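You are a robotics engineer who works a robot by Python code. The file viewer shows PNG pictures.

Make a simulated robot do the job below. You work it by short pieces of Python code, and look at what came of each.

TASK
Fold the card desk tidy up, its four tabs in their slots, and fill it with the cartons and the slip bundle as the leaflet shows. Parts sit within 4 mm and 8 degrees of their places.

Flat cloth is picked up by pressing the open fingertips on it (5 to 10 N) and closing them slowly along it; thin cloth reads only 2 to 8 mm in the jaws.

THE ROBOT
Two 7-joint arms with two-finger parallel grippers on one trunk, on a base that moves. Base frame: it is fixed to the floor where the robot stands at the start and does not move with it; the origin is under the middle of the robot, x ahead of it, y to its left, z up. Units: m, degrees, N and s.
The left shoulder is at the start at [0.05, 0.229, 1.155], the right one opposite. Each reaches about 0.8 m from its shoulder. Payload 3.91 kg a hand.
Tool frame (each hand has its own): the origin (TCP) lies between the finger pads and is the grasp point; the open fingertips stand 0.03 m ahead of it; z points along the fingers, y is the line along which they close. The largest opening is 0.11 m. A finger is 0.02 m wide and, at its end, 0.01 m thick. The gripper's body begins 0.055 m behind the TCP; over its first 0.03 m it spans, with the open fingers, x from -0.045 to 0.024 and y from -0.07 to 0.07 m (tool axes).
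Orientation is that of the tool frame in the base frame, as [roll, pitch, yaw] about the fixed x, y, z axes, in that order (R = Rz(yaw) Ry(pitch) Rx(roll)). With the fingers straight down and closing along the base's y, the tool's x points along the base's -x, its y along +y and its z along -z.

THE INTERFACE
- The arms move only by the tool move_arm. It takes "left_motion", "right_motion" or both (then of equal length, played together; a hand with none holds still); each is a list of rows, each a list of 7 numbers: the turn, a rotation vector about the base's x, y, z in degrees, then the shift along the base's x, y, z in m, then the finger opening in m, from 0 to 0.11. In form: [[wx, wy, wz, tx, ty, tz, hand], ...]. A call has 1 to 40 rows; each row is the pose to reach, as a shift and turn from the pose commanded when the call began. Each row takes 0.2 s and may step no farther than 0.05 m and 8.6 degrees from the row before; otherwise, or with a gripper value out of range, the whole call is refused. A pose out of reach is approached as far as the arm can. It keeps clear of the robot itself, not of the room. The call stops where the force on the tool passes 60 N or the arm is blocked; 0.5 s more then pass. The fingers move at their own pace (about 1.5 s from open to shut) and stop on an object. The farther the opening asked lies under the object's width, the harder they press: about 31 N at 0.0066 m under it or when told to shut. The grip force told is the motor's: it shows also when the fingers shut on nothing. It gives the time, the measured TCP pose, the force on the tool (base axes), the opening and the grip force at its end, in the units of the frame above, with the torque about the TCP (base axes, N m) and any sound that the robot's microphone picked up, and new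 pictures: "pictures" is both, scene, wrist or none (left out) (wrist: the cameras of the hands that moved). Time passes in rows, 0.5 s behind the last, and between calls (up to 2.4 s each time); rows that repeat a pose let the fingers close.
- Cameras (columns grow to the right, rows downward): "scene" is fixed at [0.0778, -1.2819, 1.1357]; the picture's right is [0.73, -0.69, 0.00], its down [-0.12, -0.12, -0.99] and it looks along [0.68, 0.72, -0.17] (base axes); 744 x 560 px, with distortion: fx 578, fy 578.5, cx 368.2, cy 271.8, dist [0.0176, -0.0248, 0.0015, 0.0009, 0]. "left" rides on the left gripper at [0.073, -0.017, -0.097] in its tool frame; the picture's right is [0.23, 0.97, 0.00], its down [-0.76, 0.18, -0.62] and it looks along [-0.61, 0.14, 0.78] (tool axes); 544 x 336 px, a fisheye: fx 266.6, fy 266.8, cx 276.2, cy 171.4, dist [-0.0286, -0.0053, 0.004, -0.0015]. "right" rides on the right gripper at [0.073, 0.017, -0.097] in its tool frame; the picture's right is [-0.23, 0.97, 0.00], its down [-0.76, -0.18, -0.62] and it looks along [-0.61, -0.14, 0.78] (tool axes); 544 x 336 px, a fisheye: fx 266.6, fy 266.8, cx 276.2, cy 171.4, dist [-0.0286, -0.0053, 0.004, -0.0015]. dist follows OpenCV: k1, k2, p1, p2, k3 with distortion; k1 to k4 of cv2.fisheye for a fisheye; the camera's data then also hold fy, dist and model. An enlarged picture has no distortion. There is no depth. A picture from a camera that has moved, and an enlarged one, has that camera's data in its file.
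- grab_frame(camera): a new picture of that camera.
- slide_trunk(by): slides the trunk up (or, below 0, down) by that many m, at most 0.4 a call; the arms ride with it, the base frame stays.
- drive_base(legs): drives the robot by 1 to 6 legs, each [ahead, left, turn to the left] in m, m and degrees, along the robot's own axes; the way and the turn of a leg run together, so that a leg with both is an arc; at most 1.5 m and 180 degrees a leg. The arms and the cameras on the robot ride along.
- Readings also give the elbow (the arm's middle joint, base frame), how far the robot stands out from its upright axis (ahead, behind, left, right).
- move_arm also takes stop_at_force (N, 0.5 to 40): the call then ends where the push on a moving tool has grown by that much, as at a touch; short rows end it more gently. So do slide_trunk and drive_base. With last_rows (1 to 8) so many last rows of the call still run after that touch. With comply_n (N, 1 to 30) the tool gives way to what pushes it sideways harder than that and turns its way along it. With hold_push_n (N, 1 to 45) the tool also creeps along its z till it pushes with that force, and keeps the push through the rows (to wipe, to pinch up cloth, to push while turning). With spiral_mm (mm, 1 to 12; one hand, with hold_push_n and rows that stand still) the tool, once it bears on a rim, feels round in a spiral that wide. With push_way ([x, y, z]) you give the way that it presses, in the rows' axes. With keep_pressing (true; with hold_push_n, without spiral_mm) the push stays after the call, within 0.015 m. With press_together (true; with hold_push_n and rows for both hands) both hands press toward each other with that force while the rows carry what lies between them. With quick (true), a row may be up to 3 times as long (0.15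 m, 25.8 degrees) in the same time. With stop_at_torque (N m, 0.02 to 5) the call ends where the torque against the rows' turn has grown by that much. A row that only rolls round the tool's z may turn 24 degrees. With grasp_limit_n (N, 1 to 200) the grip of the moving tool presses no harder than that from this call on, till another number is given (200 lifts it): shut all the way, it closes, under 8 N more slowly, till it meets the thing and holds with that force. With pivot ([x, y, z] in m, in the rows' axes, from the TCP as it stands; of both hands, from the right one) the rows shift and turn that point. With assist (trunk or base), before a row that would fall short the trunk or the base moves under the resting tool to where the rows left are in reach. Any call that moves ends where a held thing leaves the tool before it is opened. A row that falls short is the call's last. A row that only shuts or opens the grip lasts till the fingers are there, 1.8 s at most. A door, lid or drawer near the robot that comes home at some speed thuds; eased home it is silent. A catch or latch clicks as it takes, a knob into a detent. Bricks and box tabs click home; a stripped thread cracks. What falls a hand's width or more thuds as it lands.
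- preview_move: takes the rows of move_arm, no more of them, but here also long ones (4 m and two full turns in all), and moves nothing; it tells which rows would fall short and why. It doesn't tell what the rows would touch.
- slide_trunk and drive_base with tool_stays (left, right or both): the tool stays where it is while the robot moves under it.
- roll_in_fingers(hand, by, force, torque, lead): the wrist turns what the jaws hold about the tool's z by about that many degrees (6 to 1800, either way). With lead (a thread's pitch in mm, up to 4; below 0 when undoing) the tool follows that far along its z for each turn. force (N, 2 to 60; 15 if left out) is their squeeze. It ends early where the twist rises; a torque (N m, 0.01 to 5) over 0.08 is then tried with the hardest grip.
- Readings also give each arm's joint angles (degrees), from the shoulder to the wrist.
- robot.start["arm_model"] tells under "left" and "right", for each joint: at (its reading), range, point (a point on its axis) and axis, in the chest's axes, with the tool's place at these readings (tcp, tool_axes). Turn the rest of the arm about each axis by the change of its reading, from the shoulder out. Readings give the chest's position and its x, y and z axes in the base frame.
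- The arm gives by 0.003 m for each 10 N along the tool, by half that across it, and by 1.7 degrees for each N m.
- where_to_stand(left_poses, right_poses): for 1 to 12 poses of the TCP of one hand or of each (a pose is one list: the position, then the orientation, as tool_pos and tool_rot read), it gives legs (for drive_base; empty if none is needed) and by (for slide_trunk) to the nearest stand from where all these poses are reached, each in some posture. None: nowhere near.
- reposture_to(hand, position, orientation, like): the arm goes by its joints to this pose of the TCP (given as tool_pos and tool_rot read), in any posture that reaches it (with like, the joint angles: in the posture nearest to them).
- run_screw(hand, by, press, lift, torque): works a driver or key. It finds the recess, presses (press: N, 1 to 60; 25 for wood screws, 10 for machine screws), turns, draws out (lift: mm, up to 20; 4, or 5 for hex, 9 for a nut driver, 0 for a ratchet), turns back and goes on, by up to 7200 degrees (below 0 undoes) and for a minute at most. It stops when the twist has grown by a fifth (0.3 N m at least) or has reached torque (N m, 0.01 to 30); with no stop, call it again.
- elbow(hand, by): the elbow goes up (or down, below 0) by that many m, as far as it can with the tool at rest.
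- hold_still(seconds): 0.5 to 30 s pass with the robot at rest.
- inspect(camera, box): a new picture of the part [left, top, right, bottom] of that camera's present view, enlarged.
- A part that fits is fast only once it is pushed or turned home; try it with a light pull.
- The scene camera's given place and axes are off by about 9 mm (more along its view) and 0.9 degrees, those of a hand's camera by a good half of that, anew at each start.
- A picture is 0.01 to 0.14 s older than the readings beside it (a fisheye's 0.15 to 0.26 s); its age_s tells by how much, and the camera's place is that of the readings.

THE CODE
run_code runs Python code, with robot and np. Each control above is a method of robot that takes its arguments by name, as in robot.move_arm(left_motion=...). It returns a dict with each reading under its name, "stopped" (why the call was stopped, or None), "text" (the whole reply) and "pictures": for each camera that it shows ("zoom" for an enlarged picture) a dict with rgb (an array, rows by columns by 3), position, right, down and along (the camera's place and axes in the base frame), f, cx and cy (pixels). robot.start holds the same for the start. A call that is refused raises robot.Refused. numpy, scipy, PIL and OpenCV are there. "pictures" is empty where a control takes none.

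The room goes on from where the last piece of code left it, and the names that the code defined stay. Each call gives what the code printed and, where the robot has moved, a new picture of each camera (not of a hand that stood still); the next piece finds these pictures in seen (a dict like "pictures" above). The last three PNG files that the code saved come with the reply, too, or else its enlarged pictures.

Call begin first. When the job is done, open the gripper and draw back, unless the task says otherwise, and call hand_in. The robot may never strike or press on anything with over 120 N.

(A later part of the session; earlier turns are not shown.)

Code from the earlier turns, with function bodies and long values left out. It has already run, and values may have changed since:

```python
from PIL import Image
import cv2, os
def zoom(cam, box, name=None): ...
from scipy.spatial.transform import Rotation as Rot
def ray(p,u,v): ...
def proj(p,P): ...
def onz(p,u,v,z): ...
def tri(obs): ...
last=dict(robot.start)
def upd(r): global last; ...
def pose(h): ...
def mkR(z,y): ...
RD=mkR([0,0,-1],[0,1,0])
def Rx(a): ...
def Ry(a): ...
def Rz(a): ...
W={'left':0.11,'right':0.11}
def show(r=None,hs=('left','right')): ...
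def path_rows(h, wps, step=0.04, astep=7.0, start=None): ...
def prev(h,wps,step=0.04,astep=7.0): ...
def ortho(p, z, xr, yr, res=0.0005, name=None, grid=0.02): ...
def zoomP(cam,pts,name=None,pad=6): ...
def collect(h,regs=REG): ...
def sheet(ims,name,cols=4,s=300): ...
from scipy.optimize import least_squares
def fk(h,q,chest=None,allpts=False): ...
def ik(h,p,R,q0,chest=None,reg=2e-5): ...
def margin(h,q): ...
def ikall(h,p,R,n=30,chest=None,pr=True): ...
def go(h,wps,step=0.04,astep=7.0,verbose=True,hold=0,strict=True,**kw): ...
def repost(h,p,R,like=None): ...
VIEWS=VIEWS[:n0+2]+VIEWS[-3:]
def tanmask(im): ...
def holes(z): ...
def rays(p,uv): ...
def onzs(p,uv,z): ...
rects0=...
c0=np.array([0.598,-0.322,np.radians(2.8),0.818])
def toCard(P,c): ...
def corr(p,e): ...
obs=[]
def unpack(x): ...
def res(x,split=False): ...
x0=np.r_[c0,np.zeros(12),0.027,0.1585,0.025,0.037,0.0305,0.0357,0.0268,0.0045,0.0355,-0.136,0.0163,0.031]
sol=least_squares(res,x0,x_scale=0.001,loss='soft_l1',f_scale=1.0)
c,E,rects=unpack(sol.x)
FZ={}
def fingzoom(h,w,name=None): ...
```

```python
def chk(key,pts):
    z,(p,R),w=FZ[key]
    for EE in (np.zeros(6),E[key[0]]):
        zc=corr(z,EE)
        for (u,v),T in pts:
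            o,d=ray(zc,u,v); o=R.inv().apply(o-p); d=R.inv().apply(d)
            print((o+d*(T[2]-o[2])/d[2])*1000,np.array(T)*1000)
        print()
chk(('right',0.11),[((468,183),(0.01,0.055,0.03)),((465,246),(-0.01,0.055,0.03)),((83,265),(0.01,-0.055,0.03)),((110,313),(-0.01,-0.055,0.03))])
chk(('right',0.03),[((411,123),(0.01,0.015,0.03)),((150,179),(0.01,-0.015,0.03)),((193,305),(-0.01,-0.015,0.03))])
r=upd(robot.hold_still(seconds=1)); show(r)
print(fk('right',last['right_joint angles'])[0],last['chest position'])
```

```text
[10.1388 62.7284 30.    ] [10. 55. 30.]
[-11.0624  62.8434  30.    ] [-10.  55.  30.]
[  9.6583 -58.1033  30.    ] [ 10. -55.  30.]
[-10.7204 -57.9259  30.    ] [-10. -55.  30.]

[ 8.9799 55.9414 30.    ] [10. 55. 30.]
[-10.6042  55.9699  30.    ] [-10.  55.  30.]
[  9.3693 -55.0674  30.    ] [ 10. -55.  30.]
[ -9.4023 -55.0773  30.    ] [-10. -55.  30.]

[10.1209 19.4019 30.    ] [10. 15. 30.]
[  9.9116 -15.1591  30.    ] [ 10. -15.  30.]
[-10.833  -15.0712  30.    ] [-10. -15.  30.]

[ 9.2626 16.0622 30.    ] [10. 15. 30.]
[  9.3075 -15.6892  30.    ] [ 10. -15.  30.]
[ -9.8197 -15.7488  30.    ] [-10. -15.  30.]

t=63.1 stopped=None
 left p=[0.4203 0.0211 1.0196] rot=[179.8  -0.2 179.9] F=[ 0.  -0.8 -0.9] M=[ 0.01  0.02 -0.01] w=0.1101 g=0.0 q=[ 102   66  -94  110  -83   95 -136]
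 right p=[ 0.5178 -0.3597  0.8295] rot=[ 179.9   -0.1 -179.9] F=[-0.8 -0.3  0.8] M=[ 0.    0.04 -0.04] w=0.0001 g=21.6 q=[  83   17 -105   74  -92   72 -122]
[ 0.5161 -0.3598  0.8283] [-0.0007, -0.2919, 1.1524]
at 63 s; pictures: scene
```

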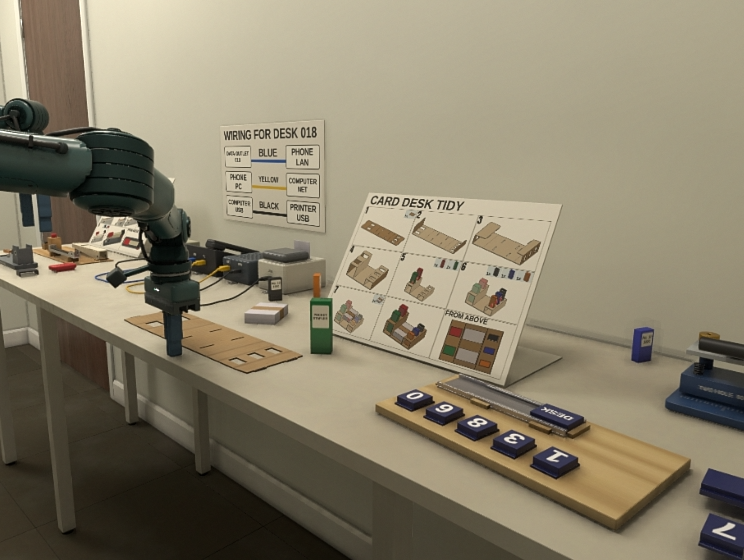

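```python
go('right',([0.515,-0.36,0.88],RD,0.0))
p,R=pose('left')
zlf=[]
for sgn,n in ((1,'a.png'),(-1,'b.png')):
    pts=[p+R.apply([x,sgn*y,z]) for x in(-0.014,0.014) for y in(0.052,0.068) for z in (0.015,0.035)]
    zlf.append(zoomP('left',pts,n,pad=6))
# mosaic in the card frame
def cardortho(views,c,z,ar,sr,res=0.0004):
    A,Sx=np.meshgrid(np.arange(ar[1],ar[0],-res),np.arange(sr[1],sr[0],-res),indexing='ij')
    ca,sa=np.cos(c[2]),np.sin(c[2]); P=np.stack([c[0]+A*ca-Sx*sa,c[1]+A*sa+Sx*ca,np.full(A.shape,z)],-1).reshape(-1,3)
    ims=[]
    for v in views:
        zc=corr(v['z'],E[v['h']]); uv=proj(zc,P).reshape(A.shape+(2,)).astype(np.float32)
        im=cv2.remap(zc['rgb'],uv[...,0],uv[...,1],cv2.INTER_LINEAR).astype(np.float32)
        im[im[...,0]<=im[...,2]+3]=np.nan; ims.append(im)
    return np.nan_to_num(np.nanmedian(np.stack(ims),0)).astype(np.uint8)
import warnings; warnings.filterwarnings('ignore')
mo=cardortho(VIEWS,c,c[3],(-0.13,0.08),(-0.23,0.26))
o=mo.copy()
for s in np.arange(-0.22,0.26,0.01):
    j=int(round((0.26-s)/0.0004)); cv2.line(o,(j,0),(j,10),(255,0,0),1)
    if round(s*100)%2==0: cv2.putText(o,'%d'%round(s*1000),(j-12,24),0,0.4,(255,0,0),1)
for a in np.arange(-0.12,0.08,0.01):
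    i=int(round((0.08-a)/0.0004)); cv2.line(o,(0,i),(10,i),(255,0,0),1); cv2.putText(o,'%d'%round(a*1000),(12,i+4),0,0.4,(255,0,0),1)
Image.fromarray(o).save('c.png')
```

```text
t=63.9 stopped=None
 right p=[ 0.5122 -0.3591  0.8804] rot=[ 179.9   -0.1 -179.9] F=[0.3 0.  0.5] M=[0.01 0.   0.  ] w=0.0001 g=22.1 q=[  88   19 -103   78  -89   77 -120]
 right joints allow a turn about the tool's z of: [290.0, -50.0]
at 64 s; pictures: scene, right, a.png, b.png, c.png
```

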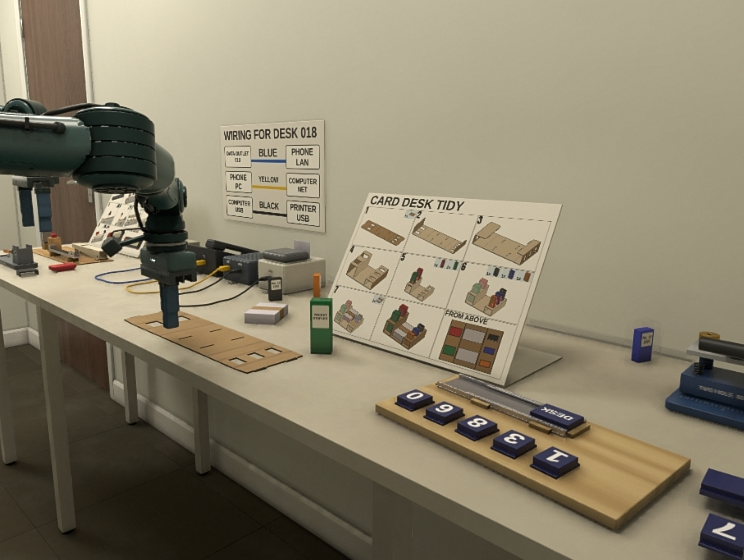

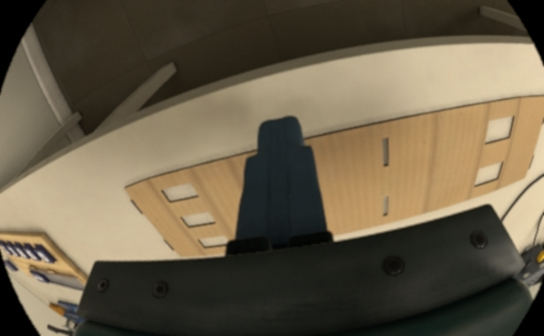

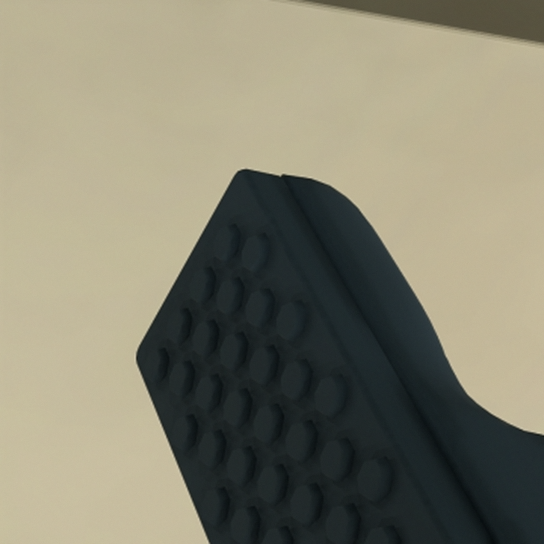

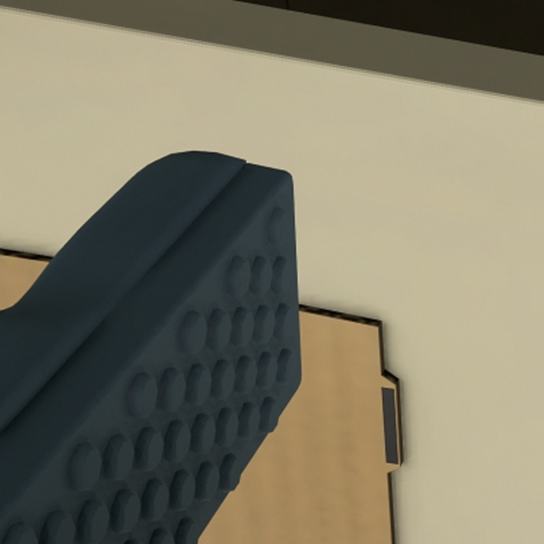

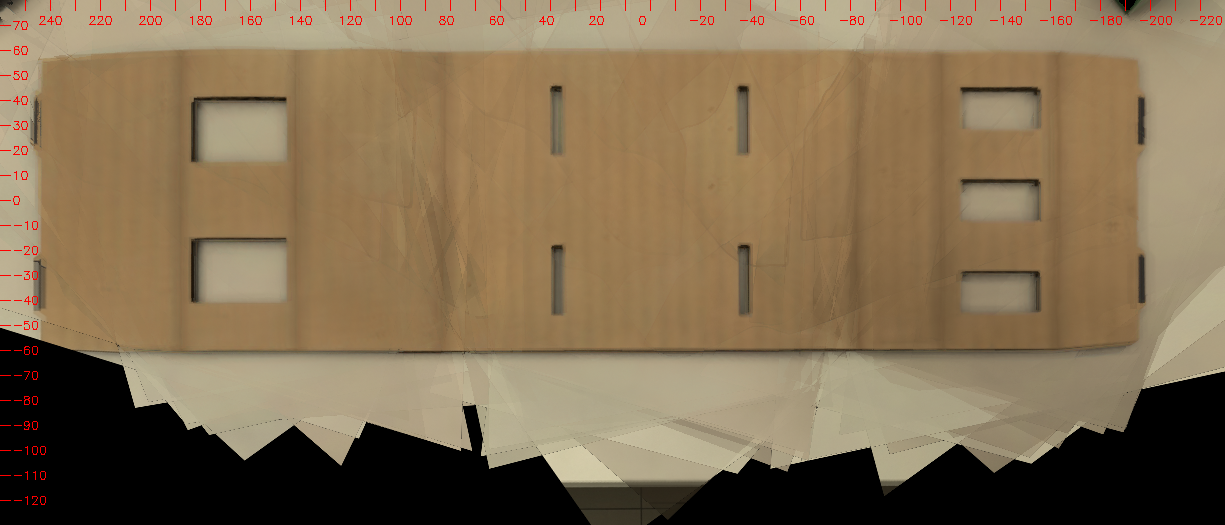

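```python
pl=pose('left')
FC=[('left',zlf[0],pl,(242,167),(0.0096,0.0555,0.03)),('left',zlf[0],pl,(135,357),(-0.0096,0.0555,0.03)),
    ('left',zlf[1],pl,(293,171),(0.0096,-0.0555,0.03)),('left',zlf[1],pl,(301,386),(-0.0096,-0.0555,0.03))]
zz,pp,_=FZ[('right',0.11)]
FC+=[('right',zz,pp,uv,T) for uv,T in [((468,183),(0.0096,0.0555,0.03)),((465,246),(-0.0096,0.0555,0.03)),((83,265),(0.0096,-0.0555,0.03)),((110,313),(-0.0096,-0.0555,0.03))]]
zz,pp,_=FZ[('right',0.03)]
FC+=[('right',zz,pp,uv,T) for uv,T in [((411,123),(0.0096,0.0157,0.03)),((150,179),(0.0096,-0.0157,0.03)),((193,305),(-0.0096,-0.0157,0.03))]]
def fres(E):
    out=[]
    for h,z,(p,R),(u,v),T in FC:
        o,d=ray(corr(z,E[h]),u,v); o=R.inv().apply(o-p); d=R.inv().apply(d)
        out+=list(((o+d*(T[2]-o[2])/d[2])-T)[:2]*1000)
    return np.array(out)
print(fres(E).reshape(-1,2))
def res2(x):
    c,E,rects=unpack(x); return np.r_[res(x)*0.15,fres(E)*2,(c[3]-0.8025)*2000]
sol=least_squares(res2,sol.x,x_scale=0.001)
c,E,rects=unpack(sol.x); print(c,np.degrees(c[2])); 
for h in E: print(h,E[h][:3]*1000,np.degrees(E[h][3:]))
print(rects*1000); print('rms',np.sqrt(np.mean(res(sol.x)**2))); print(fres(E).reshape(-1,2))
# per view shift, then a sharp mosaic
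sh={}
for (vi,k,uv,ax,sg),r_ in zip(obs,res(sol.x,True)): sh.setdefault(vi,[]).append([r_[ax==0].mean(),r_[ax==1].mean()])
V2=[]
for vi in sh:
    d=np.mean(sh[vi],0)/1000; v=dict(VIEWS[vi]); z=dict(v['z']); z['position']=np.array(z['position'])-Rz(np.degrees(c[2])).apply([d[0],d[1],0]); v['z']=z; V2.append(v)
def ticks(o,ar,sr,res,name,st=0.01):
    o=o.copy()
    for s in np.arange(np.ceil(sr[0]/st)*st,sr[1],st):
        j=int(round((sr[1]-s)/res)); cv2.line(o,(j,0),(j,10),(255,0,0),1); cv2.putText(o,'%d'%round(s*1000),(j-12,24),0,0.4,(255,0,0),1)
    for a in np.arange(np.ceil(ar[0]/st)*st,ar[1],st):
        i=int(round((ar[1]-a)/res)); cv2.line(o,(0,i),(10,i),(255,0,0),1); cv2.putText(o,'%d'%round(a*1000),(12,i+4),0,0.4,(255,0,0),1)
    Image.fromarray(o).save(name)
for nm,reg,sr in (('a.png',0,(0.07,0.26)),('b.png',2,(-0.22,-0.06))):
    mo=cardortho([v for v in V2 if v['reg']==reg],c,c[3],(-0.07,0.07),sr,0.0002); ticks(mo,(-0.07,0.07),sr,0.0002,nm)
```

```text
[[-0.5701 -0.5681]
 [-0.8175 -0.69  ]
 [-0.193  -0.6933]
 [-0.569  -0.7709]
 [-0.6201  0.4414]
 [-1.0042  0.4699]
 [-0.2307  0.4326]
 [ 0.1977  0.4227]
 [-0.3374  0.3622]
 [-0.2925  0.0108]
 [-0.2197 -0.0488]]
[ 0.6072 -0.3221  0.0434  0.8019] 2.487297835770611
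left [ 2.2021 -2.7162  8.6568] [-0.034   0.0652  0.0891]
right [-2.6214 -2.445  11.8367] [-0.3717  0.2019  0.3252]
[[ -28.1679  163.9134   25.6386   38.1545]
 [  28.1679  163.9134   25.6386   38.1545]
 [ -31.9577   37.1734   27.3984    4.2808]
 [  31.9577   37.1734   27.3984    4.2808]
 [ -31.9577  -37.1734   27.3984    4.2808]
 [  31.9577  -37.1734   27.3984    4.2808]
 [ -36.8954 -139.8703   16.435    31.4894]
 [   0.     -139.8703   16.435    31.4894]
 [  36.8954 -139.8703   16.435    31.4894]]
rms 0.8403146318226468
[[ 0.0924 -0.0152]
 [-0.1537 -0.0959]
 [ 0.2031 -0.0706]
 [-0.2374 -0.1556]
 [-0.1119  0.1471]
 [-0.5326  0.2653]
 [-0.0413  0.2078]
 [ 0.3831  0.2442]
 [ 0.0565  0.0504]
 [ 0.01   -0.2807]
 [ 0.0674 -0.2787]]
at 64 s; pictures: a.png, b.png
```

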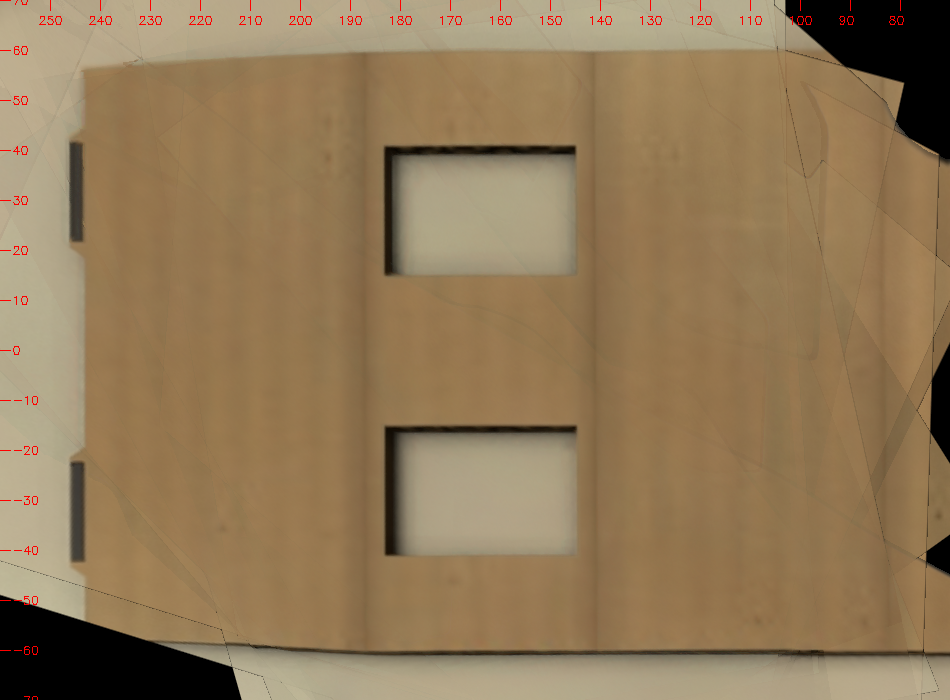

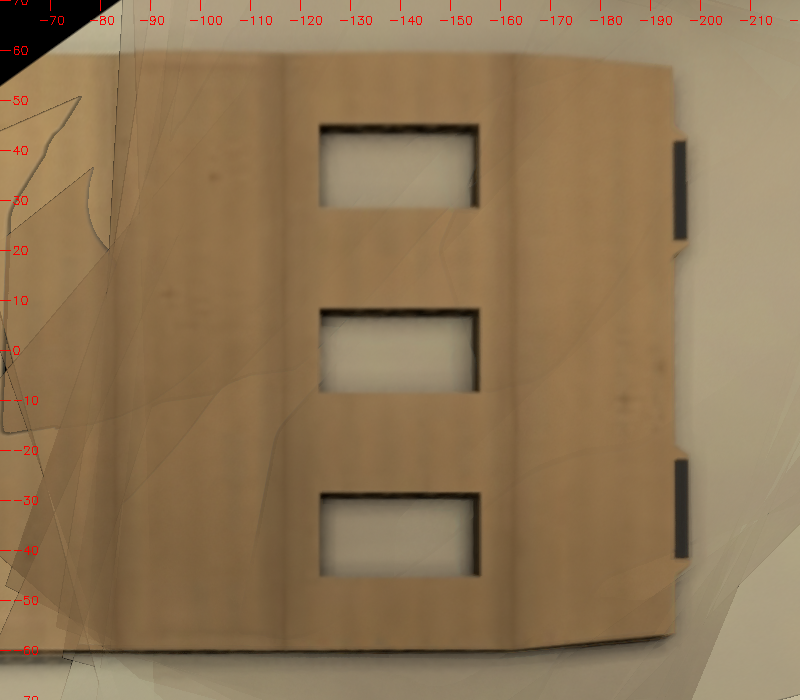

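```python
ZT=0.7992; TH=0.003; ZM=ZT+TH/2
GE={'L':dict(sg=1,s3=0.0832,h=0.0578,t=0.046,w=0.056),'R':dict(sg=-1,s3=0.0832,h=0.0338,t=0.046,w=0.0317)}
def c2w(c,a,s,z): 
    ca,sa=np.cos(c[2]),np.sin(c[2]); return np.array([c[0]+a*ca-s*sa,c[1]+a*sa+s*ca,z])
def chain(side,th):
    # th=(crease3,crease2,crease1) in degrees; returns the hinge points (s,z) and the end panel's direction
    g=GE[side]; P=[np.array([g['s3'],ZM])]; A=0
    for t_,l in zip(th,(g['h'],g['t'],g['w'])):
        A+=np.radians(t_); d=np.array([np.cos(A),np.sin(A)]); P.append(P[-1]+l*d)
    m=np.array([g['sg'],1]); return [p*m for p in P], d*m
def grip_pose(c,side,th,dist,flip=1,a=-0.064):
    P,d=chain(side,th); g=P[2]+dist*d
    za=np.array([np.cos(c[2]),np.sin(c[2]),0]); xs=flip*(c2w([0,0,c[2]],0,d[0],d[1]))
    return c2w(c,a,g[0],g[1]), mkR(za,np.cross(za,xs))
cp=c.copy(); cp[:2]=c2w(c,-0.083,0,0)[:2]
for h,side in (('left','L'),('right','R')):
    p,R=grip_pose(cp,side,(0,0,0),0.02,1); print(h,p)
    o=ikall(h,p,R,n=25)
```

```text
left [ 0.4513 -0.1216  0.8007]
[-10.  20. -32. 102. -89. -37.  12.] 42 [0.015 0.033 0.859]
[ -6.  25. -39. 102. -84. -44.  13.] 42 [0.036 0.058 0.867]
[ -5.  26. -40. 102. -83. -45.  13.] 42 [0.039 0.061 0.868]
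[ -2.  29. -44. 102. -81. -49.  14.] 42 [0.052 0.073 0.873]
[ 19.  39. -74. 102. -67. -69.  21.] 42 [0.136 0.118 0.915]
[ 17.  39. -71. 102. -69. -67.  20.] 42 [0.129 0.116 0.911]
[ 20.  39. -75. 102. -67. -70.  21.] 42 [0.138 0.119 0.917]
[-12.  16. -27. 102. -93. -32.  12.] 39 [0.002 0.012 0.855]
[ 30.  41. -88. 102. -62. -77.  24.] 38 [0.173 0.123 0.937]
[-14.  13. -25. 102. -95. -30.  13.] 36 [-0.004  0.     0.853]
[ 37.  40. -98. 102. -58. -82.  28.] 33 [0.198 0.122 0.952]
[  39.   40. -100.  102.  -57.  -83.   28.] 32 [0.203 0.121 0.955]
[  35.   40.  -94.  102.  121.   80. -154.] 18 [0.189 0.123 0.947]
[ -18.    2.  -14.  102.   69.   18. -160.] 12 [-0.026 -0.057  0.851]
right [ 0.4682 -0.5113  0.8007]
[ 21.  48. -75. 101. -69. -61.  31.] 43 [ 0.135 -0.739  0.948]
[ 31.  49. -88. 101. -65. -67.  34.] 43 [ 0.163 -0.742  0.967]
[ 34.  49. -91. 101. -64. -68.  34.] 43 [ 0.17  -0.742  0.971]
[  44.   48. -105.  101.  -59.  -75.   38.] 40 [ 0.2   -0.739  0.991]
[ -16.    9.   -8.  101.   57.    9. -140.] 32 [-0.014 -0.567  0.852]
[  39.   49.  -98.  101.  118.   72. -144.] 28 [ 0.185 -0.741  0.981]
[  24.   49.  -78.  101.  112.   63. -149.] 23 [ 0.143 -0.74   0.954]
[-16.  -1.   1. 101. -32.   6. -59.] 22 [-0.018 -0.516  0.849]
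[-16.  -2.   2. 101. 139.  -7. 129.] 21 [-0.018 -0.509  0.849]
[-16.  -3.   2. 101. -47.   8. -45.] 20 [-0.018 -0.505  0.85 ]
[  11.   45.  -60.  101.  106.   53. -153.] 19 [ 0.102 -0.728  0.927]
[-16.  -4.   3. 101. -52.   9. -41.] 19 [-0.018 -0.5    0.85 ]
[   5.   42.  -51.  101.  102.   47. -154.] 18 [ 0.081 -0.716  0.913]
[  71.   34. -144.  101.  -41.  -94.   54.] 3 [ 0.293 -0.685  1.051]
at 64 s; pictures: none, as the robot has not moved
```

```python
CMD={h:pose(h) for h in ('left','right')}
def blend(h,g):
    p,R=CMD[h]; pm,Rm=pose(h)
    CMD[h]=(p+g*(pm-p), Rot.from_rotvec(g*(Rm*R.inv()).as_rotvec())*R)
def resync(*hs):
    for h in hs or ('left','right'): CMD[h]=pose(h)
def go(h,wps,step=0.04,astep=7.0,verbose=True,hold=0,strict=True,gain=0.3,**kw):
    if isinstance(wps,tuple): wps=[wps]
    p0,R0=CMD[h]
    rows=path_rows(h,wps,step,astep,start=CMD[h])
    rows+= [rows[-1]]*hold
    assert len(rows)<=40,len(rows)
    r=upd(robot.move_arm(**{h+'_motion':rows},**kw)); W[h]=rows[-1][6]
    short='out of reach' in r['text']
    bad=short or (r['stopped'] and 'stop_at_force' not in kw)
    if r['stopped'] or short or 'hold_push_n' in kw or 'comply_n' in kw: resync(h)
    else:
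        CMD[h]=(p0+np.array(rows[-1][3:6]),Rot.from_rotvec(np.radians(rows[-1][:3]))*R0)
        if np.linalg.norm(r[h+'_ft_force'])<2.5: blend(h,gain)
    if verbose or bad: show(r,(h,)); print('   cmd',CMD[h][0],'dev mm',((pose(h)[0]-CMD[h][0])*1000).round(1))
    if strict and bad: raise RuntimeError('move fell short')
    return r
def repost(h,p,R,like=None):
    kw=dict(like=[float(x) for x in like]) if like is not None else {}
    r=upd(robot.reposture_to(hand=h,position=[float(x) for x in p],orientation=[float(x) for x in R.as_euler('xyz',degrees=True)],**kw)); resync(h); show(r,(h,)); return r
def cam(z,h): return corr(z,E[h])
RC=Rz(np.degrees(c[2]))*RD
go('right',(c2w(c,0,0,0.86),RC,0.035),hold=3)
r=go('right',(c2w(c,0,0,0.828),RC,0.035),step=0.002,stop_at_force=3)
```

```text
t=65.3 stopped=None
 right p=[ 0.608  -0.3235  0.8616] rot=[-179.8   -0.1 -177.9] F=[ 0.1 -0.2  0.4] M=[-0.03 -0.02 -0.01] w=0.0350 g=0.1 q=[  82   -6 -100   28  -86   79 -148]
 right joints allow a turn about the tool's z of: [320.0, -20.0]
   cmd [ 0.6074 -0.3225  0.8605] dev mm [ 0.6 -1.   1.1]
t=69.2 stopped=stopped in row 17 (right hand): the force on the tool changed by as much as was asked; the commanded pose now lies on the row's line, as far along as the tool got
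 right p=[ 0.6076 -0.3231  0.8329] rot=[-179.8   -0.1 -177.9] F=[-0.3 -0.1  1.1] M=[0.02 0.   0.07] w=0.0350 g=0.4 q=[  79   -9 -100   21  -86   77 -152]
 right joints allow a turn about the tool's z of: [320.0, -20.0] | stopped in row 17 (right hand): the force on the tool changed by as much as was asked; the commanded pose now lies on the row's line, as far along as the tool got
   cmd [ 0.6076 -0.3231  0.8329] dev mm [0. 0. 0.]
at 69 s; pictures: scene, right
```

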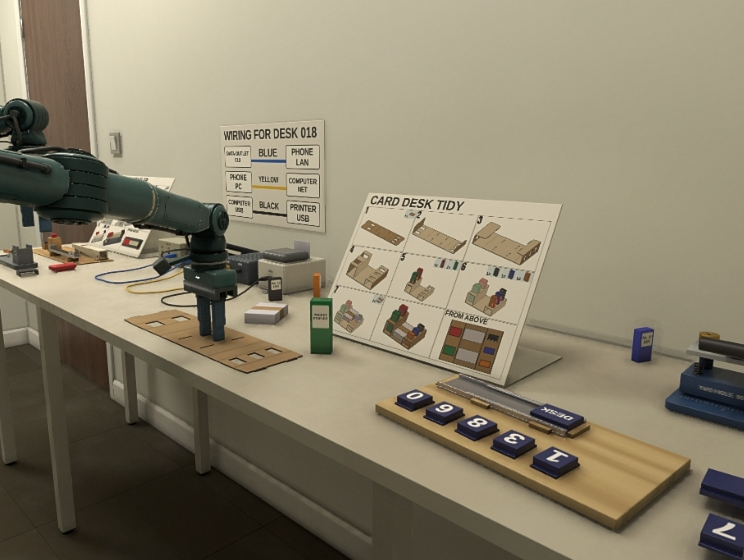

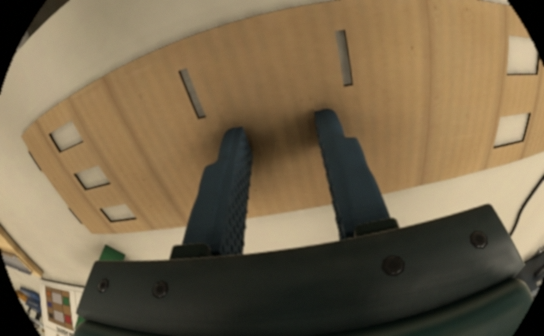

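```python
ea=np.array([np.cos(c[2]),np.sin(c[2]),0]); es=np.array([-np.sin(c[2]),np.cos(c[2]),0])
p=CMD['right'][0]
r=go('right',[(p,None,None),(p,None,None),(p,None,None),(p-0.03*ea,None,None)],step=0.003,hold_push_n=5,keep_pressing=True)
```

```text
t=72.2 stopped=None
 right p=[ 0.5775 -0.3256  0.833 ] rot=[ 180.     0.4 -177.6] F=[0.9 0.3 5.1] M=[ 0.03  0.   -0.02] w=0.0350 g=0.1 q=[  81    2 -102   46  -88   75 -138]
 right joints allow a turn about the tool's z of: [310.0, -30.0]
   cmd [ 0.5775 -0.3256  0.833 ] dev mm [0. 0. 0.]
at 72 s; pictures: scene, right
```

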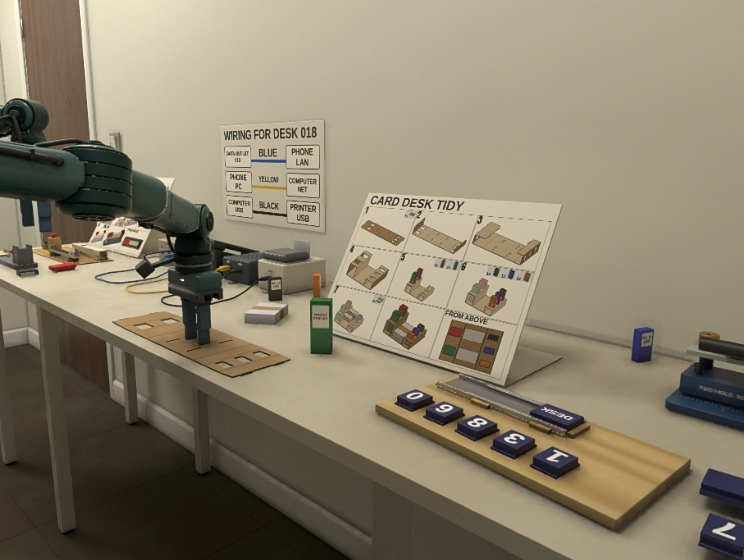

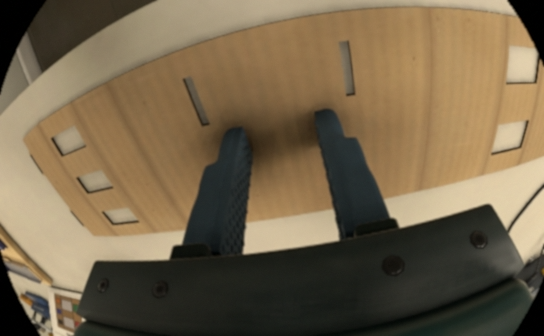

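```python
p=CMD['right'][0]
r=go('right',[(p,None,None),(p-0.055*ea,None,None)],step=0.003,hold_push_n=5)
go('right',(CMD['right'][0]+[0,0,0.02],None,None),step=0.01)
go('right',([0.51,-0.335,0.90],RC,0.11),hold=3)
def fitcard(h,cg,idx=(2,3,4,5),region=None,name=None,zc=None):
    pts=[c2w(cg,a,s,cg[3]) for a in(-0.055,0.055) for s in (region or (-0.05,0.05))]
    z=cam(zoomP(h,pts,name),h); ob=[]
    for ct in holes(z):
        P=toCard(onzs(z,ct,cg[3]),cg); (cx,cy),(w,hh),_=cv2.minAreaRect((P*1000).astype(np.float32))
        k=np.argmin(np.linalg.norm(rects[:,:2]*1000-[cx,cy],axis=1))
        if k in idx and abs(max(w,hh)-rects[k,2:].max()*1000)<2 and abs(min(w,hh)-rects[k,2:].min()*1000)<1.5: ob.append((rects[k,:2],c2w(cg,cx/1000,cy/1000,0)[:2]))
    if len(ob)<2: print('few',len(ob)); return None
    f=lambda x: np.concatenate([c2w(x,m[0],m[1],0)[:2]-w for m,w in ob])*1000
    s=least_squares(f,cg[:3],x_scale=0.001); print('card',s.x[:2],round(np.degrees(s.x[2]),2),'n',len(ob),'res',np.abs(s.fun).max().round(2))
    return np.r_[s.x,cg[3]]
cp[3]=0.8022
c1=fitcard('right',cp,name='a.png')
R1=cam(robot.grab_frame(camera='right')['pictures']['right'],'right')
ortho(R1,ZT,(0.42,0.62),(-0.58,-0.05),0.0005,'b.png');
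```

```text
t=76.6 stopped=None
 right p=[ 0.5238 -0.3278  0.8331] rot=[ 180.     0.3 -177.6] F=[1.2 0.3 2.9] M=[ 0.01 -0.03 -0.03] w=0.0350 g=0.1 q=[  83   11 -104   68  -91   73 -124]
 right joints allow a turn about the tool's z of: [290.0, -40.0]
   cmd [ 0.5238 -0.3278  0.8331] dev mm [0. 0. 0.]
t=77.6 stopped=None
 right p=[ 0.5224 -0.3277  0.8519] rot=[-179.8    0.2 -177.4] F=[ 0.4 -0.1 -0.5] M=[-0.03  0.   -0.05] w=0.0350 g=0.1 q=[  84   12 -103   70  -91   75 -124]
 right joints allow a turn about the tool's z of: [290.0, -40.0]
   cmd [ 0.5234 -0.3278  0.8527] dev mm [-1.   0.1 -0.8]
t=78.7 stopped=None
 right p=[ 0.5083 -0.3346  0.8985] rot=[-179.9   -0.3 -177.4] F=[0.1 1.  0.1] M=[ 0.   -0.06 -0.01] w=0.1102 g=0.1 q=[  89   16 -101   78  -88   79 -121]
 right joints allow a turn about the tool's z of: [290.0, -50.0]
   cmd [ 0.5095 -0.3349  0.8995] dev mm [-1.2  0.3 -1. ]
card [ 0.5404 -0.3244] 1.06 n 4 res 0.48
at 79 s; pictures: scene, right, a.png, b.png
```

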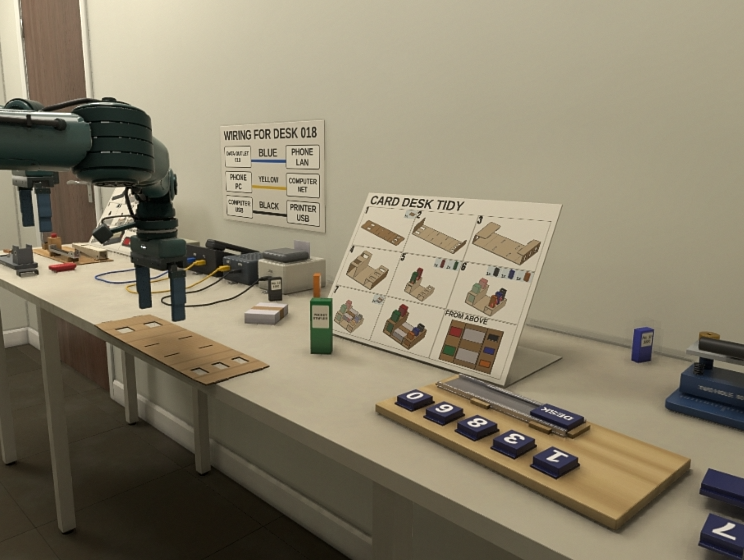

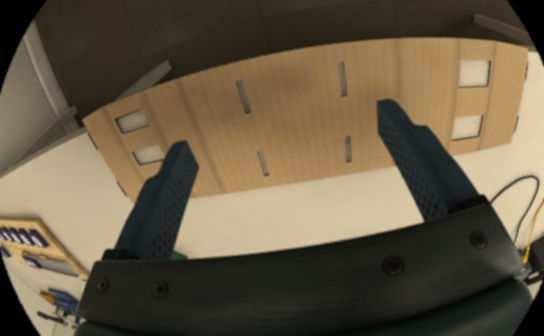

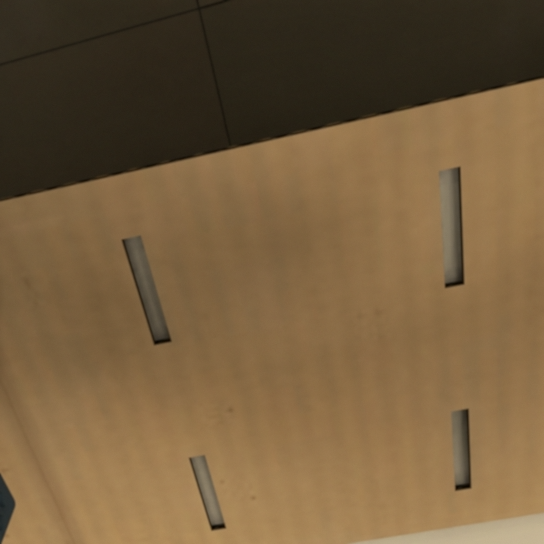

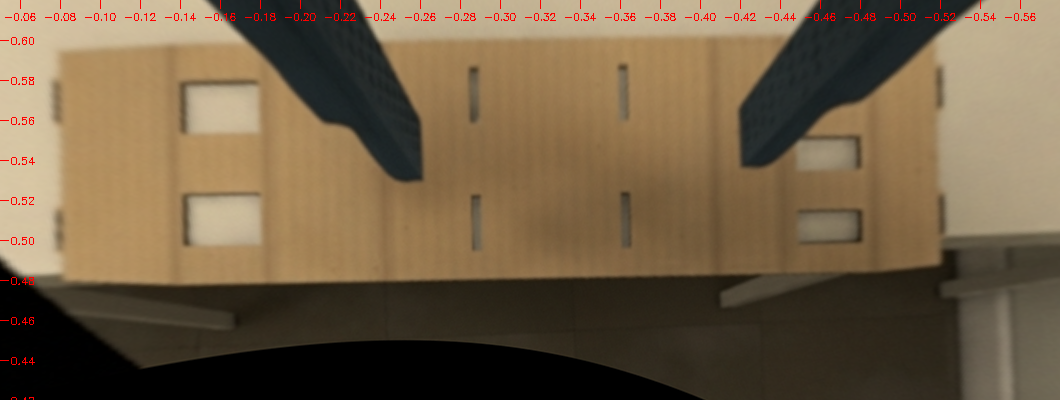

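```python
Rc=Rz(np.degrees(c1[2]))*RD
go('right',(c2w(c1,0.005,0,0.845),Rc,0.11),verbose=False)
r=go('right',(c2w(c1,0.005,0,0.828),Rc,0.11),step=0.002,stop_at_force=3)
p,R=CMD['right']
r=go('right',[(p,None,None)]*4+[(p-0.021*ea,Rz(1.5)*R,None)],step=0.002,hold_push_n=7)
go('right',(CMD['right'][0]+[0,0,0.02],None,None),step=0.01,verbose=False)
go('right',([0.51,-0.335,0.90],RC,0.11),hold=3)
c1=fitcard('right',cp,name='a.png')
R1=cam(robot.grab_frame(camera='right')['pictures']['right'],'right')
ortho(R1,ZT,(0.42,0.62),(-0.58,-0.05),0.0005,'b.png');
```

```text
t=81.8 stopped=stopped in row 9 (right hand): the force on the tool changed by as much as was asked; the commanded pose now lies on the row's line, as far along as the tool got
 right p=[ 0.5471 -0.3232  0.8334] rot=[-180.    -0.2 -178.7] F=[ 0.3  0.7 -0.3] M=[-0.06  0.02  0.  ] w=0.1102 g=0.2 q=[  82    8 -102   59  -90   74 -129]
 right joints allow a turn about the tool's z of: [300.0, -40.0] | stopped in row 9 (right hand): the force on the tool changed by as much as was asked; the commanded pose now lies on the row's line, as far along as the tool got
   cmd [ 0.5471 -0.3232  0.8334] dev mm [0. 0. 0.]
t=85.1 stopped=None
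 right p=[ 0.5274 -0.3247  0.8328] rot=[ 180.     0.4 -178. ] F=[ 3.3 -0.8  8. ] M=[ 0.17 -0.04 -0.01] w=0.1102 g=0.1 q=[  82   10 -103   67  -92   74 -124]
 right joints allow a turn about the tool's z of: [300.0, -40.0]
   cmd [ 0.5274 -0.3247  0.8328] dev mm [0. 0. 0.]
t=87.3 stopped=None
 right p=[ 0.5105 -0.3362  0.8968] rot=[ 180.    -0.3 -177.4] F=[-1.3  0.3  0.3] M=[ 0.02 -0.01  0.02] w=0.1102 g=0.1 q=[  89   16 -100   77  -89   79 -121]
 right joints allow a turn about the tool's z of: [290.0, -50.0]
   cmd [ 0.5101 -0.3354  0.899 ] dev mm [ 0.3 -0.8 -2.2]
card [ 0.5226 -0.3259] 2.0 n 3 res 0.46
at 87 s; pictures: scene, a.png, b.png
```

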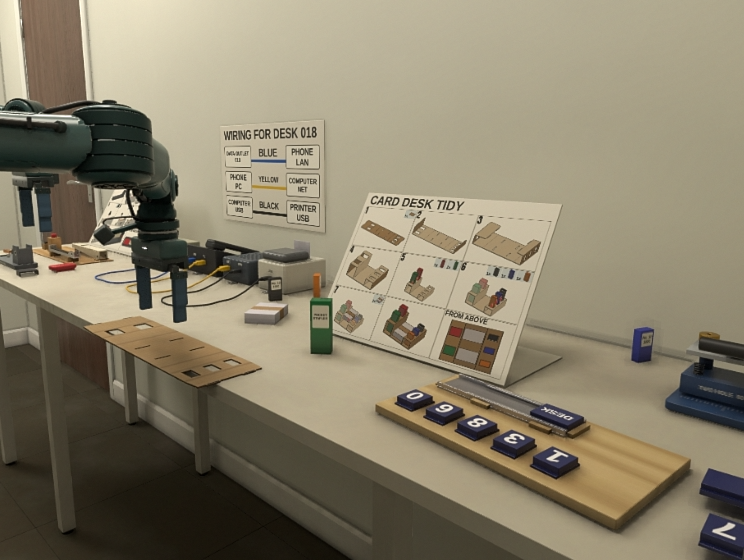

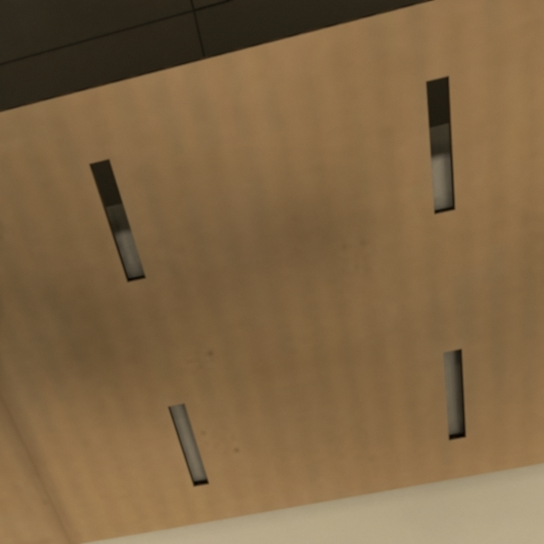

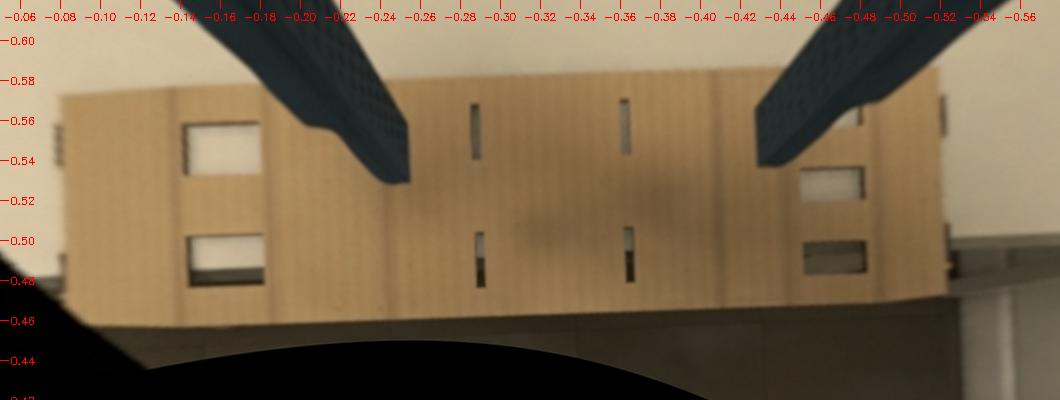

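```python
cc=c1.copy()
pL,RL=grip_pose(cc,'L',(0,0,0),0.03,1,a=-0.067); print(pL,RL.as_matrix())
go('left',([0.37,0.02,1.02],RD,0.04))
pt=np.array([0.37,-0.06,0.90])
q,e=ik('left',pt,RL,[20,39,-75,102,-67,-70,21]); print(q,e)
repost('left',pt,RL,q)
```

```text
[ 0.4481 -0.1114  0.8007] [[-0.0348  0.      0.9994]
 [ 0.9994  0.      0.0348]
 [ 0.      1.      0.    ]]
t=88.4 stopped=None
 left p=[0.3685 0.0221 1.021 ] rot=[-179.7    0.  -179.8] F=[0.  1.4 0.2] M=[0. 0. 0.] w=0.0404 g=0.1 q=[ 102   73  -92  121  -82   96 -132]
 left joints allow a turn about the tool's z of: [40.0, -300.0]
   cmd [0.3695 0.0206 1.0203] dev mm [-1.   1.5  0.7]
[ 14.3886  62.7042 -75.5001 132.0909 -65.5417 -76.7178  16.3731] 5.309265953912623e-06
t=92.8 stopped=None
 left p=[ 0.3705 -0.0596  0.9006] rot=[90.2 -0.1 92. ] F=[ 0.2 -0.4  0.7] M=[ 0.01  0.03 -0.01] w=0.0404 g=0.1 q=[ 11  62 -72 132 -66 -75  16]
at 93 s; pictures: scene, left
```

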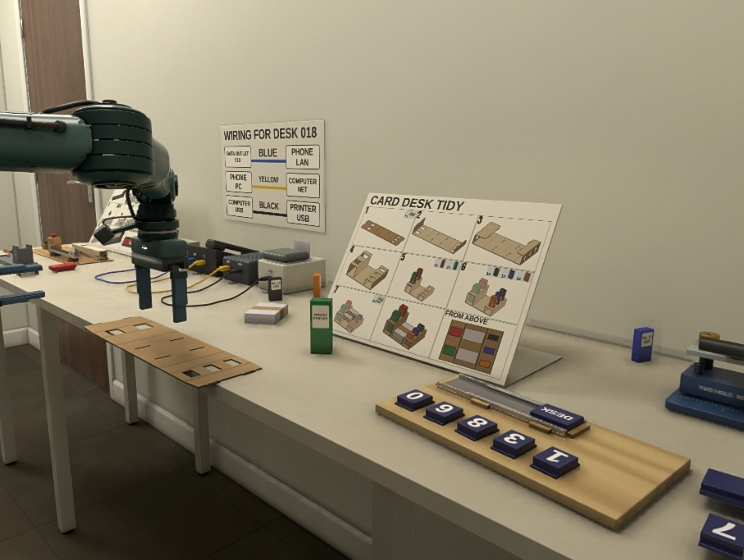

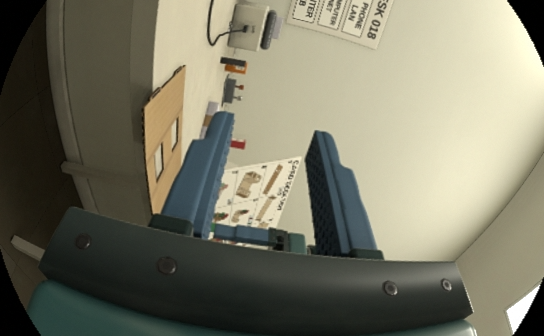

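```python
def hold(h,a=0.015,s=0.0,w=0.025,F=12):
    Rc=Rz(np.degrees(cc[2]))*RD
    go(h,(c2w(cc,a,s,max(0.845,min(CMD[h][0][2],0.90))),Rc,w),verbose=False,hold=3)
    go(h,(c2w(cc,a,s,0.842),Rc,w),verbose=False,step=0.02)
    r=go(h,(c2w(cc,a,s,0.828),Rc,w),step=0.002,stop_at_force=3,verbose=False)
    p,R=CMD[h]
    r=go(h,[(p,None,None)]*6,hold_push_n=F,keep_pressing=True)
hold('right')
pL,RL=grip_pose(cc,'L',(0,0,0),0.03,1,a=-0.105)
go('left',[(pL+[0,0,0.03],RL,0.025),(pL,RL,0.025)],hold=2)
def fold_wps(side,th0,th1,dist,flip,a,w,n=None,c=None,off=(0,0,0)):
    th0=np.array(th0,float);th1=np.array(th1,float)
    n=n or int(np.ceil(max(np.abs(th1-th0).max(),abs((th1-th0).sum()))/4))
    out=[]
    for i in range(1,n+1):
        p,R=grip_pose(cc if c is None else c,side,th0+(th1-th0)*i/n,dist,flip,a); out.append((p+off,R,w))
    return out
prev('left',[grip_pose(cc,'L',(0,0,0),0.03,1,a=-0.067)+(0.02,)]+fold_wps('L',(0,0,0),(0,0,120),0.03,1,-0.067,0.0))
zoom('left',[190,60,370,220],'a.png');
```

```text
t=98.2 stopped=None
 right p=[ 0.5371 -0.3254  0.8328] rot=[-180.     0.  -177.8] F=[-2.4 -1.7 11.8] M=[-0.07  0.09 -0.01] w=0.0248 g=0.1 q=[  82    9 -102   63  -91   74 -128]
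 right joints allow a turn about the tool's z of: [300.0, -40.0]
   cmd [ 0.5371 -0.3254  0.8328] dev mm [0. 0. 0.]
t=100.1 stopped=None
 left p=[ 0.4086 -0.1114  0.8   ] rot=[90.1 -0.2 91.9] F=[ 0.5 -0.8 -0.3] M=[-0.02  0.02  0.04] w=0.0254 g=0.1 q=[ 14  43 -75 107 -72 -72  22]
 left joints allow a turn about the tool's z of: [200.0, -150.0]
   cmd [ 0.4097 -0.1123  0.8005] dev mm [-1.1  0.9 -0.5]
every row is in reach
at 100 s; pictures: scene, right, left, a.png
```

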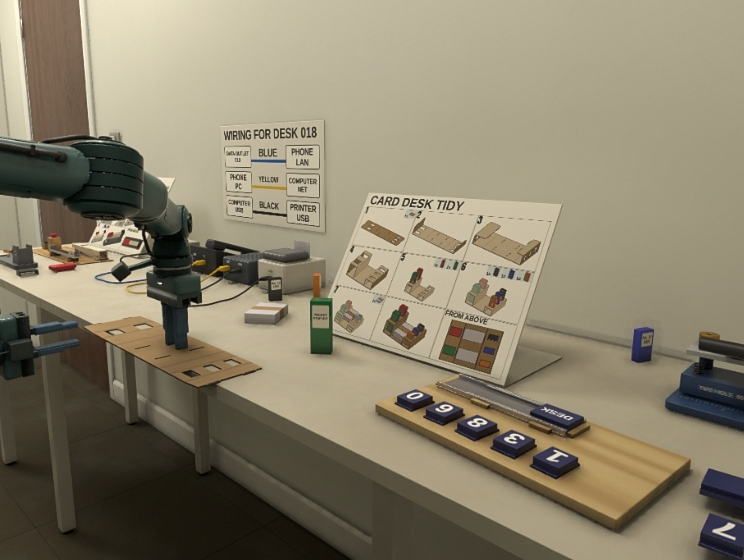

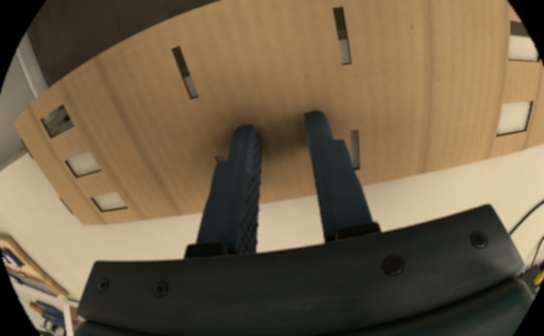

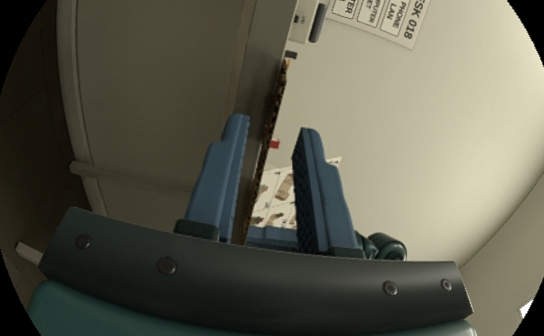

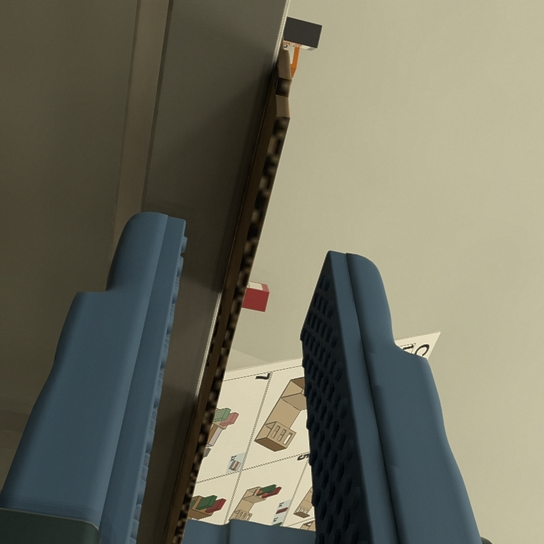

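```python
pL,RL=grip_pose(cc,'L',(0,0,0),0.03,1,a=-0.067)
go('left',(pL,RL,0.02),step=0.004,stop_at_force=4,hold=2)
go('left',(None,None,0.0),hold=4,grasp_limit_n=20)
go('left',fold_wps('L',(0,0,0),(0,0,30),0.03,1,-0.067,0.0),hold=3,gain=0)
show()
```

```text
t=102.7 stopped=None
 left p=[ 0.4484 -0.1117  0.8008] rot=[90.   0.  91.9] F=[-0.8 -0.7 -0.7] M=[0.01 0.01 0.01] w=0.0202 g=0.1 q=[ 17  41 -73 102 -69 -68  22]
 left joints allow a turn about the tool's z of: [200.0, -150.0]
   cmd [ 0.4482 -0.1115  0.8007] dev mm [ 0.2 -0.2  0.1]
t=104.7 stopped=None
 left p=[ 0.448  -0.1123  0.8017] rot=[89.5  0.2 92. ] F=[0.1 1.  2.3] M=[0.08 0.04 0.01] w=0.0021 g=18.6 q=[ 17  41 -73 102 -69 -68  22]
 left joints allow a turn about the tool's z of: [200.0, -150.0]
   cmd [ 0.4482 -0.1115  0.8007] dev mm [-0.2 -0.8  1. ]
t=107.0 stopped=None
 left p=[ 0.4483 -0.1161  0.8159] rot=[ 89.8 -29.7  92. ] F=[0.6 0.2 3.1] M=[-0.18  0.04 -0.04] w=0.0021 g=19.1 q=[ 21  42 -76 105 -66 -70 -10]
 left joints allow a turn about the tool's z of: [170.0, -190.0]
   cmd [ 0.4482 -0.1154  0.8157] dev mm [ 0.1 -0.7  0.2]
t=107.0 stopped=None
 left p=[ 0.4483 -0.1161  0.8159] rot=[ 89.8 -29.7  92. ] F=[0.6 0.2 3.1] M=[-0.18  0.04 -0.04] w=0.0021 g=19.1 q=[ 21  42 -76 105 -66 -70 -10]
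 right p=[ 0.5372 -0.3252  0.8327] rot=[-180.     0.  -177.7] F=[-2.3 -3.  12.3] M=[-0.06  0.06  0.04] w=0.0248 g=0.1 q=[  82    9 -102   63  -91   74 -128]
 left joints allow a turn about the tool's z of: [170.0, -190.0]
at 107 s; pictures: scene, left
```

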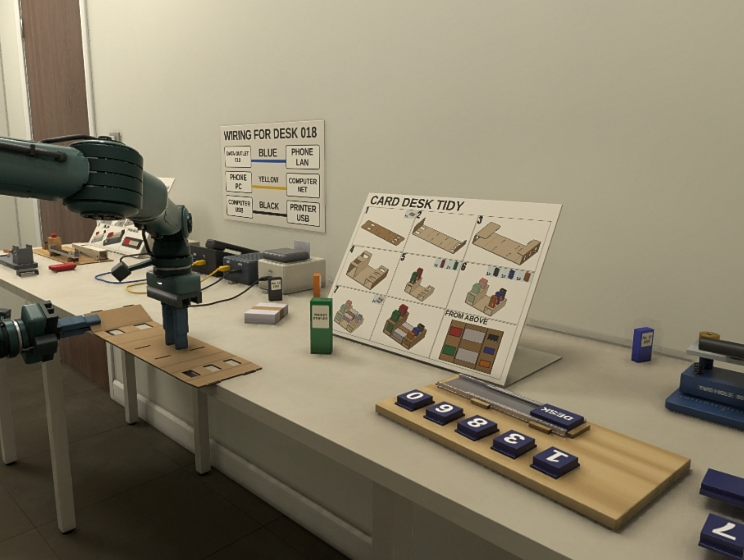

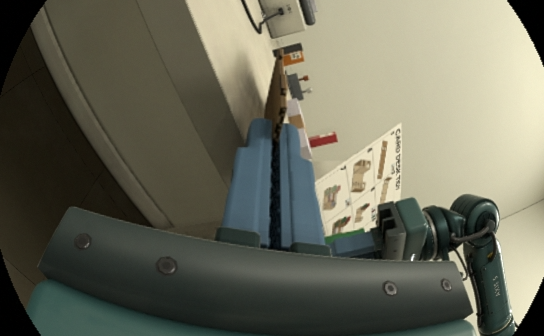

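```python
off=np.array([0,0,0.0004])
go('left',fold_wps('L',(0,0,30),(0,0,70),0.03,1,-0.067,0.0,off=off),hold=3,gain=0)
go('left',fold_wps('L',(0,0,70),(0,0,110),0.03,1,-0.067,0.0,off=off),hold=3,gain=0)
show()
zoom('scene',[60,280,180,370],'a.png');
```

```text
t=109.9 stopped=None
 left p=[ 0.4478 -0.1304  0.8298] rot=[ 89.9 -69.6  92.1] F=[0.  1.1 2.3] M=[-0.08  0.07  0.  ] w=0.0021 g=18.7 q=[ 25  41 -81 107 -62 -74 -52]
 left joints allow a turn about the tool's z of: [150.0, -230.0]
   cmd [ 0.4488 -0.1311  0.8293] dev mm [-1.   0.7  0.5]
t=112.6 stopped=None
 left p=[ 0.4489 -0.1512  0.8299] rot=[-90.1 -70.  -87.9] F=[0.2 0.7 1.4] M=[-0.05  0.05  0.09] w=0.0021 g=19.3 q=[ 30  38 -87 106 -60 -78 -93]
 left joints allow a turn about the tool's z of: [110.0, -280.0]
   cmd [ 0.4495 -0.1516  0.8293] dev mm [-0.6  0.4  0.6]
t=112.6 stopped=None
 left p=[ 0.4489 -0.1512  0.8299] rot=[-90.1 -70.  -87.9] F=[0.2 0.7 1.4] M=[-0.05  0.05  0.09] w=0.0021 g=19.3 q=[ 30  38 -87 106 -60 -78 -93]
 right p=[ 0.5374 -0.3251  0.8328] rot=[ 180.    -0.1 -177.6] F=[-2.8 -2.3 11.6] M=[-0.09  0.08  0.1 ] w=0.0248 g=0.1 q=[  82    9 -102   62  -91   74 -128]
 left joints allow a turn about the tool's z of: [110.0, -280.0]
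at 113 s; pictures: scene, left, a.png
```

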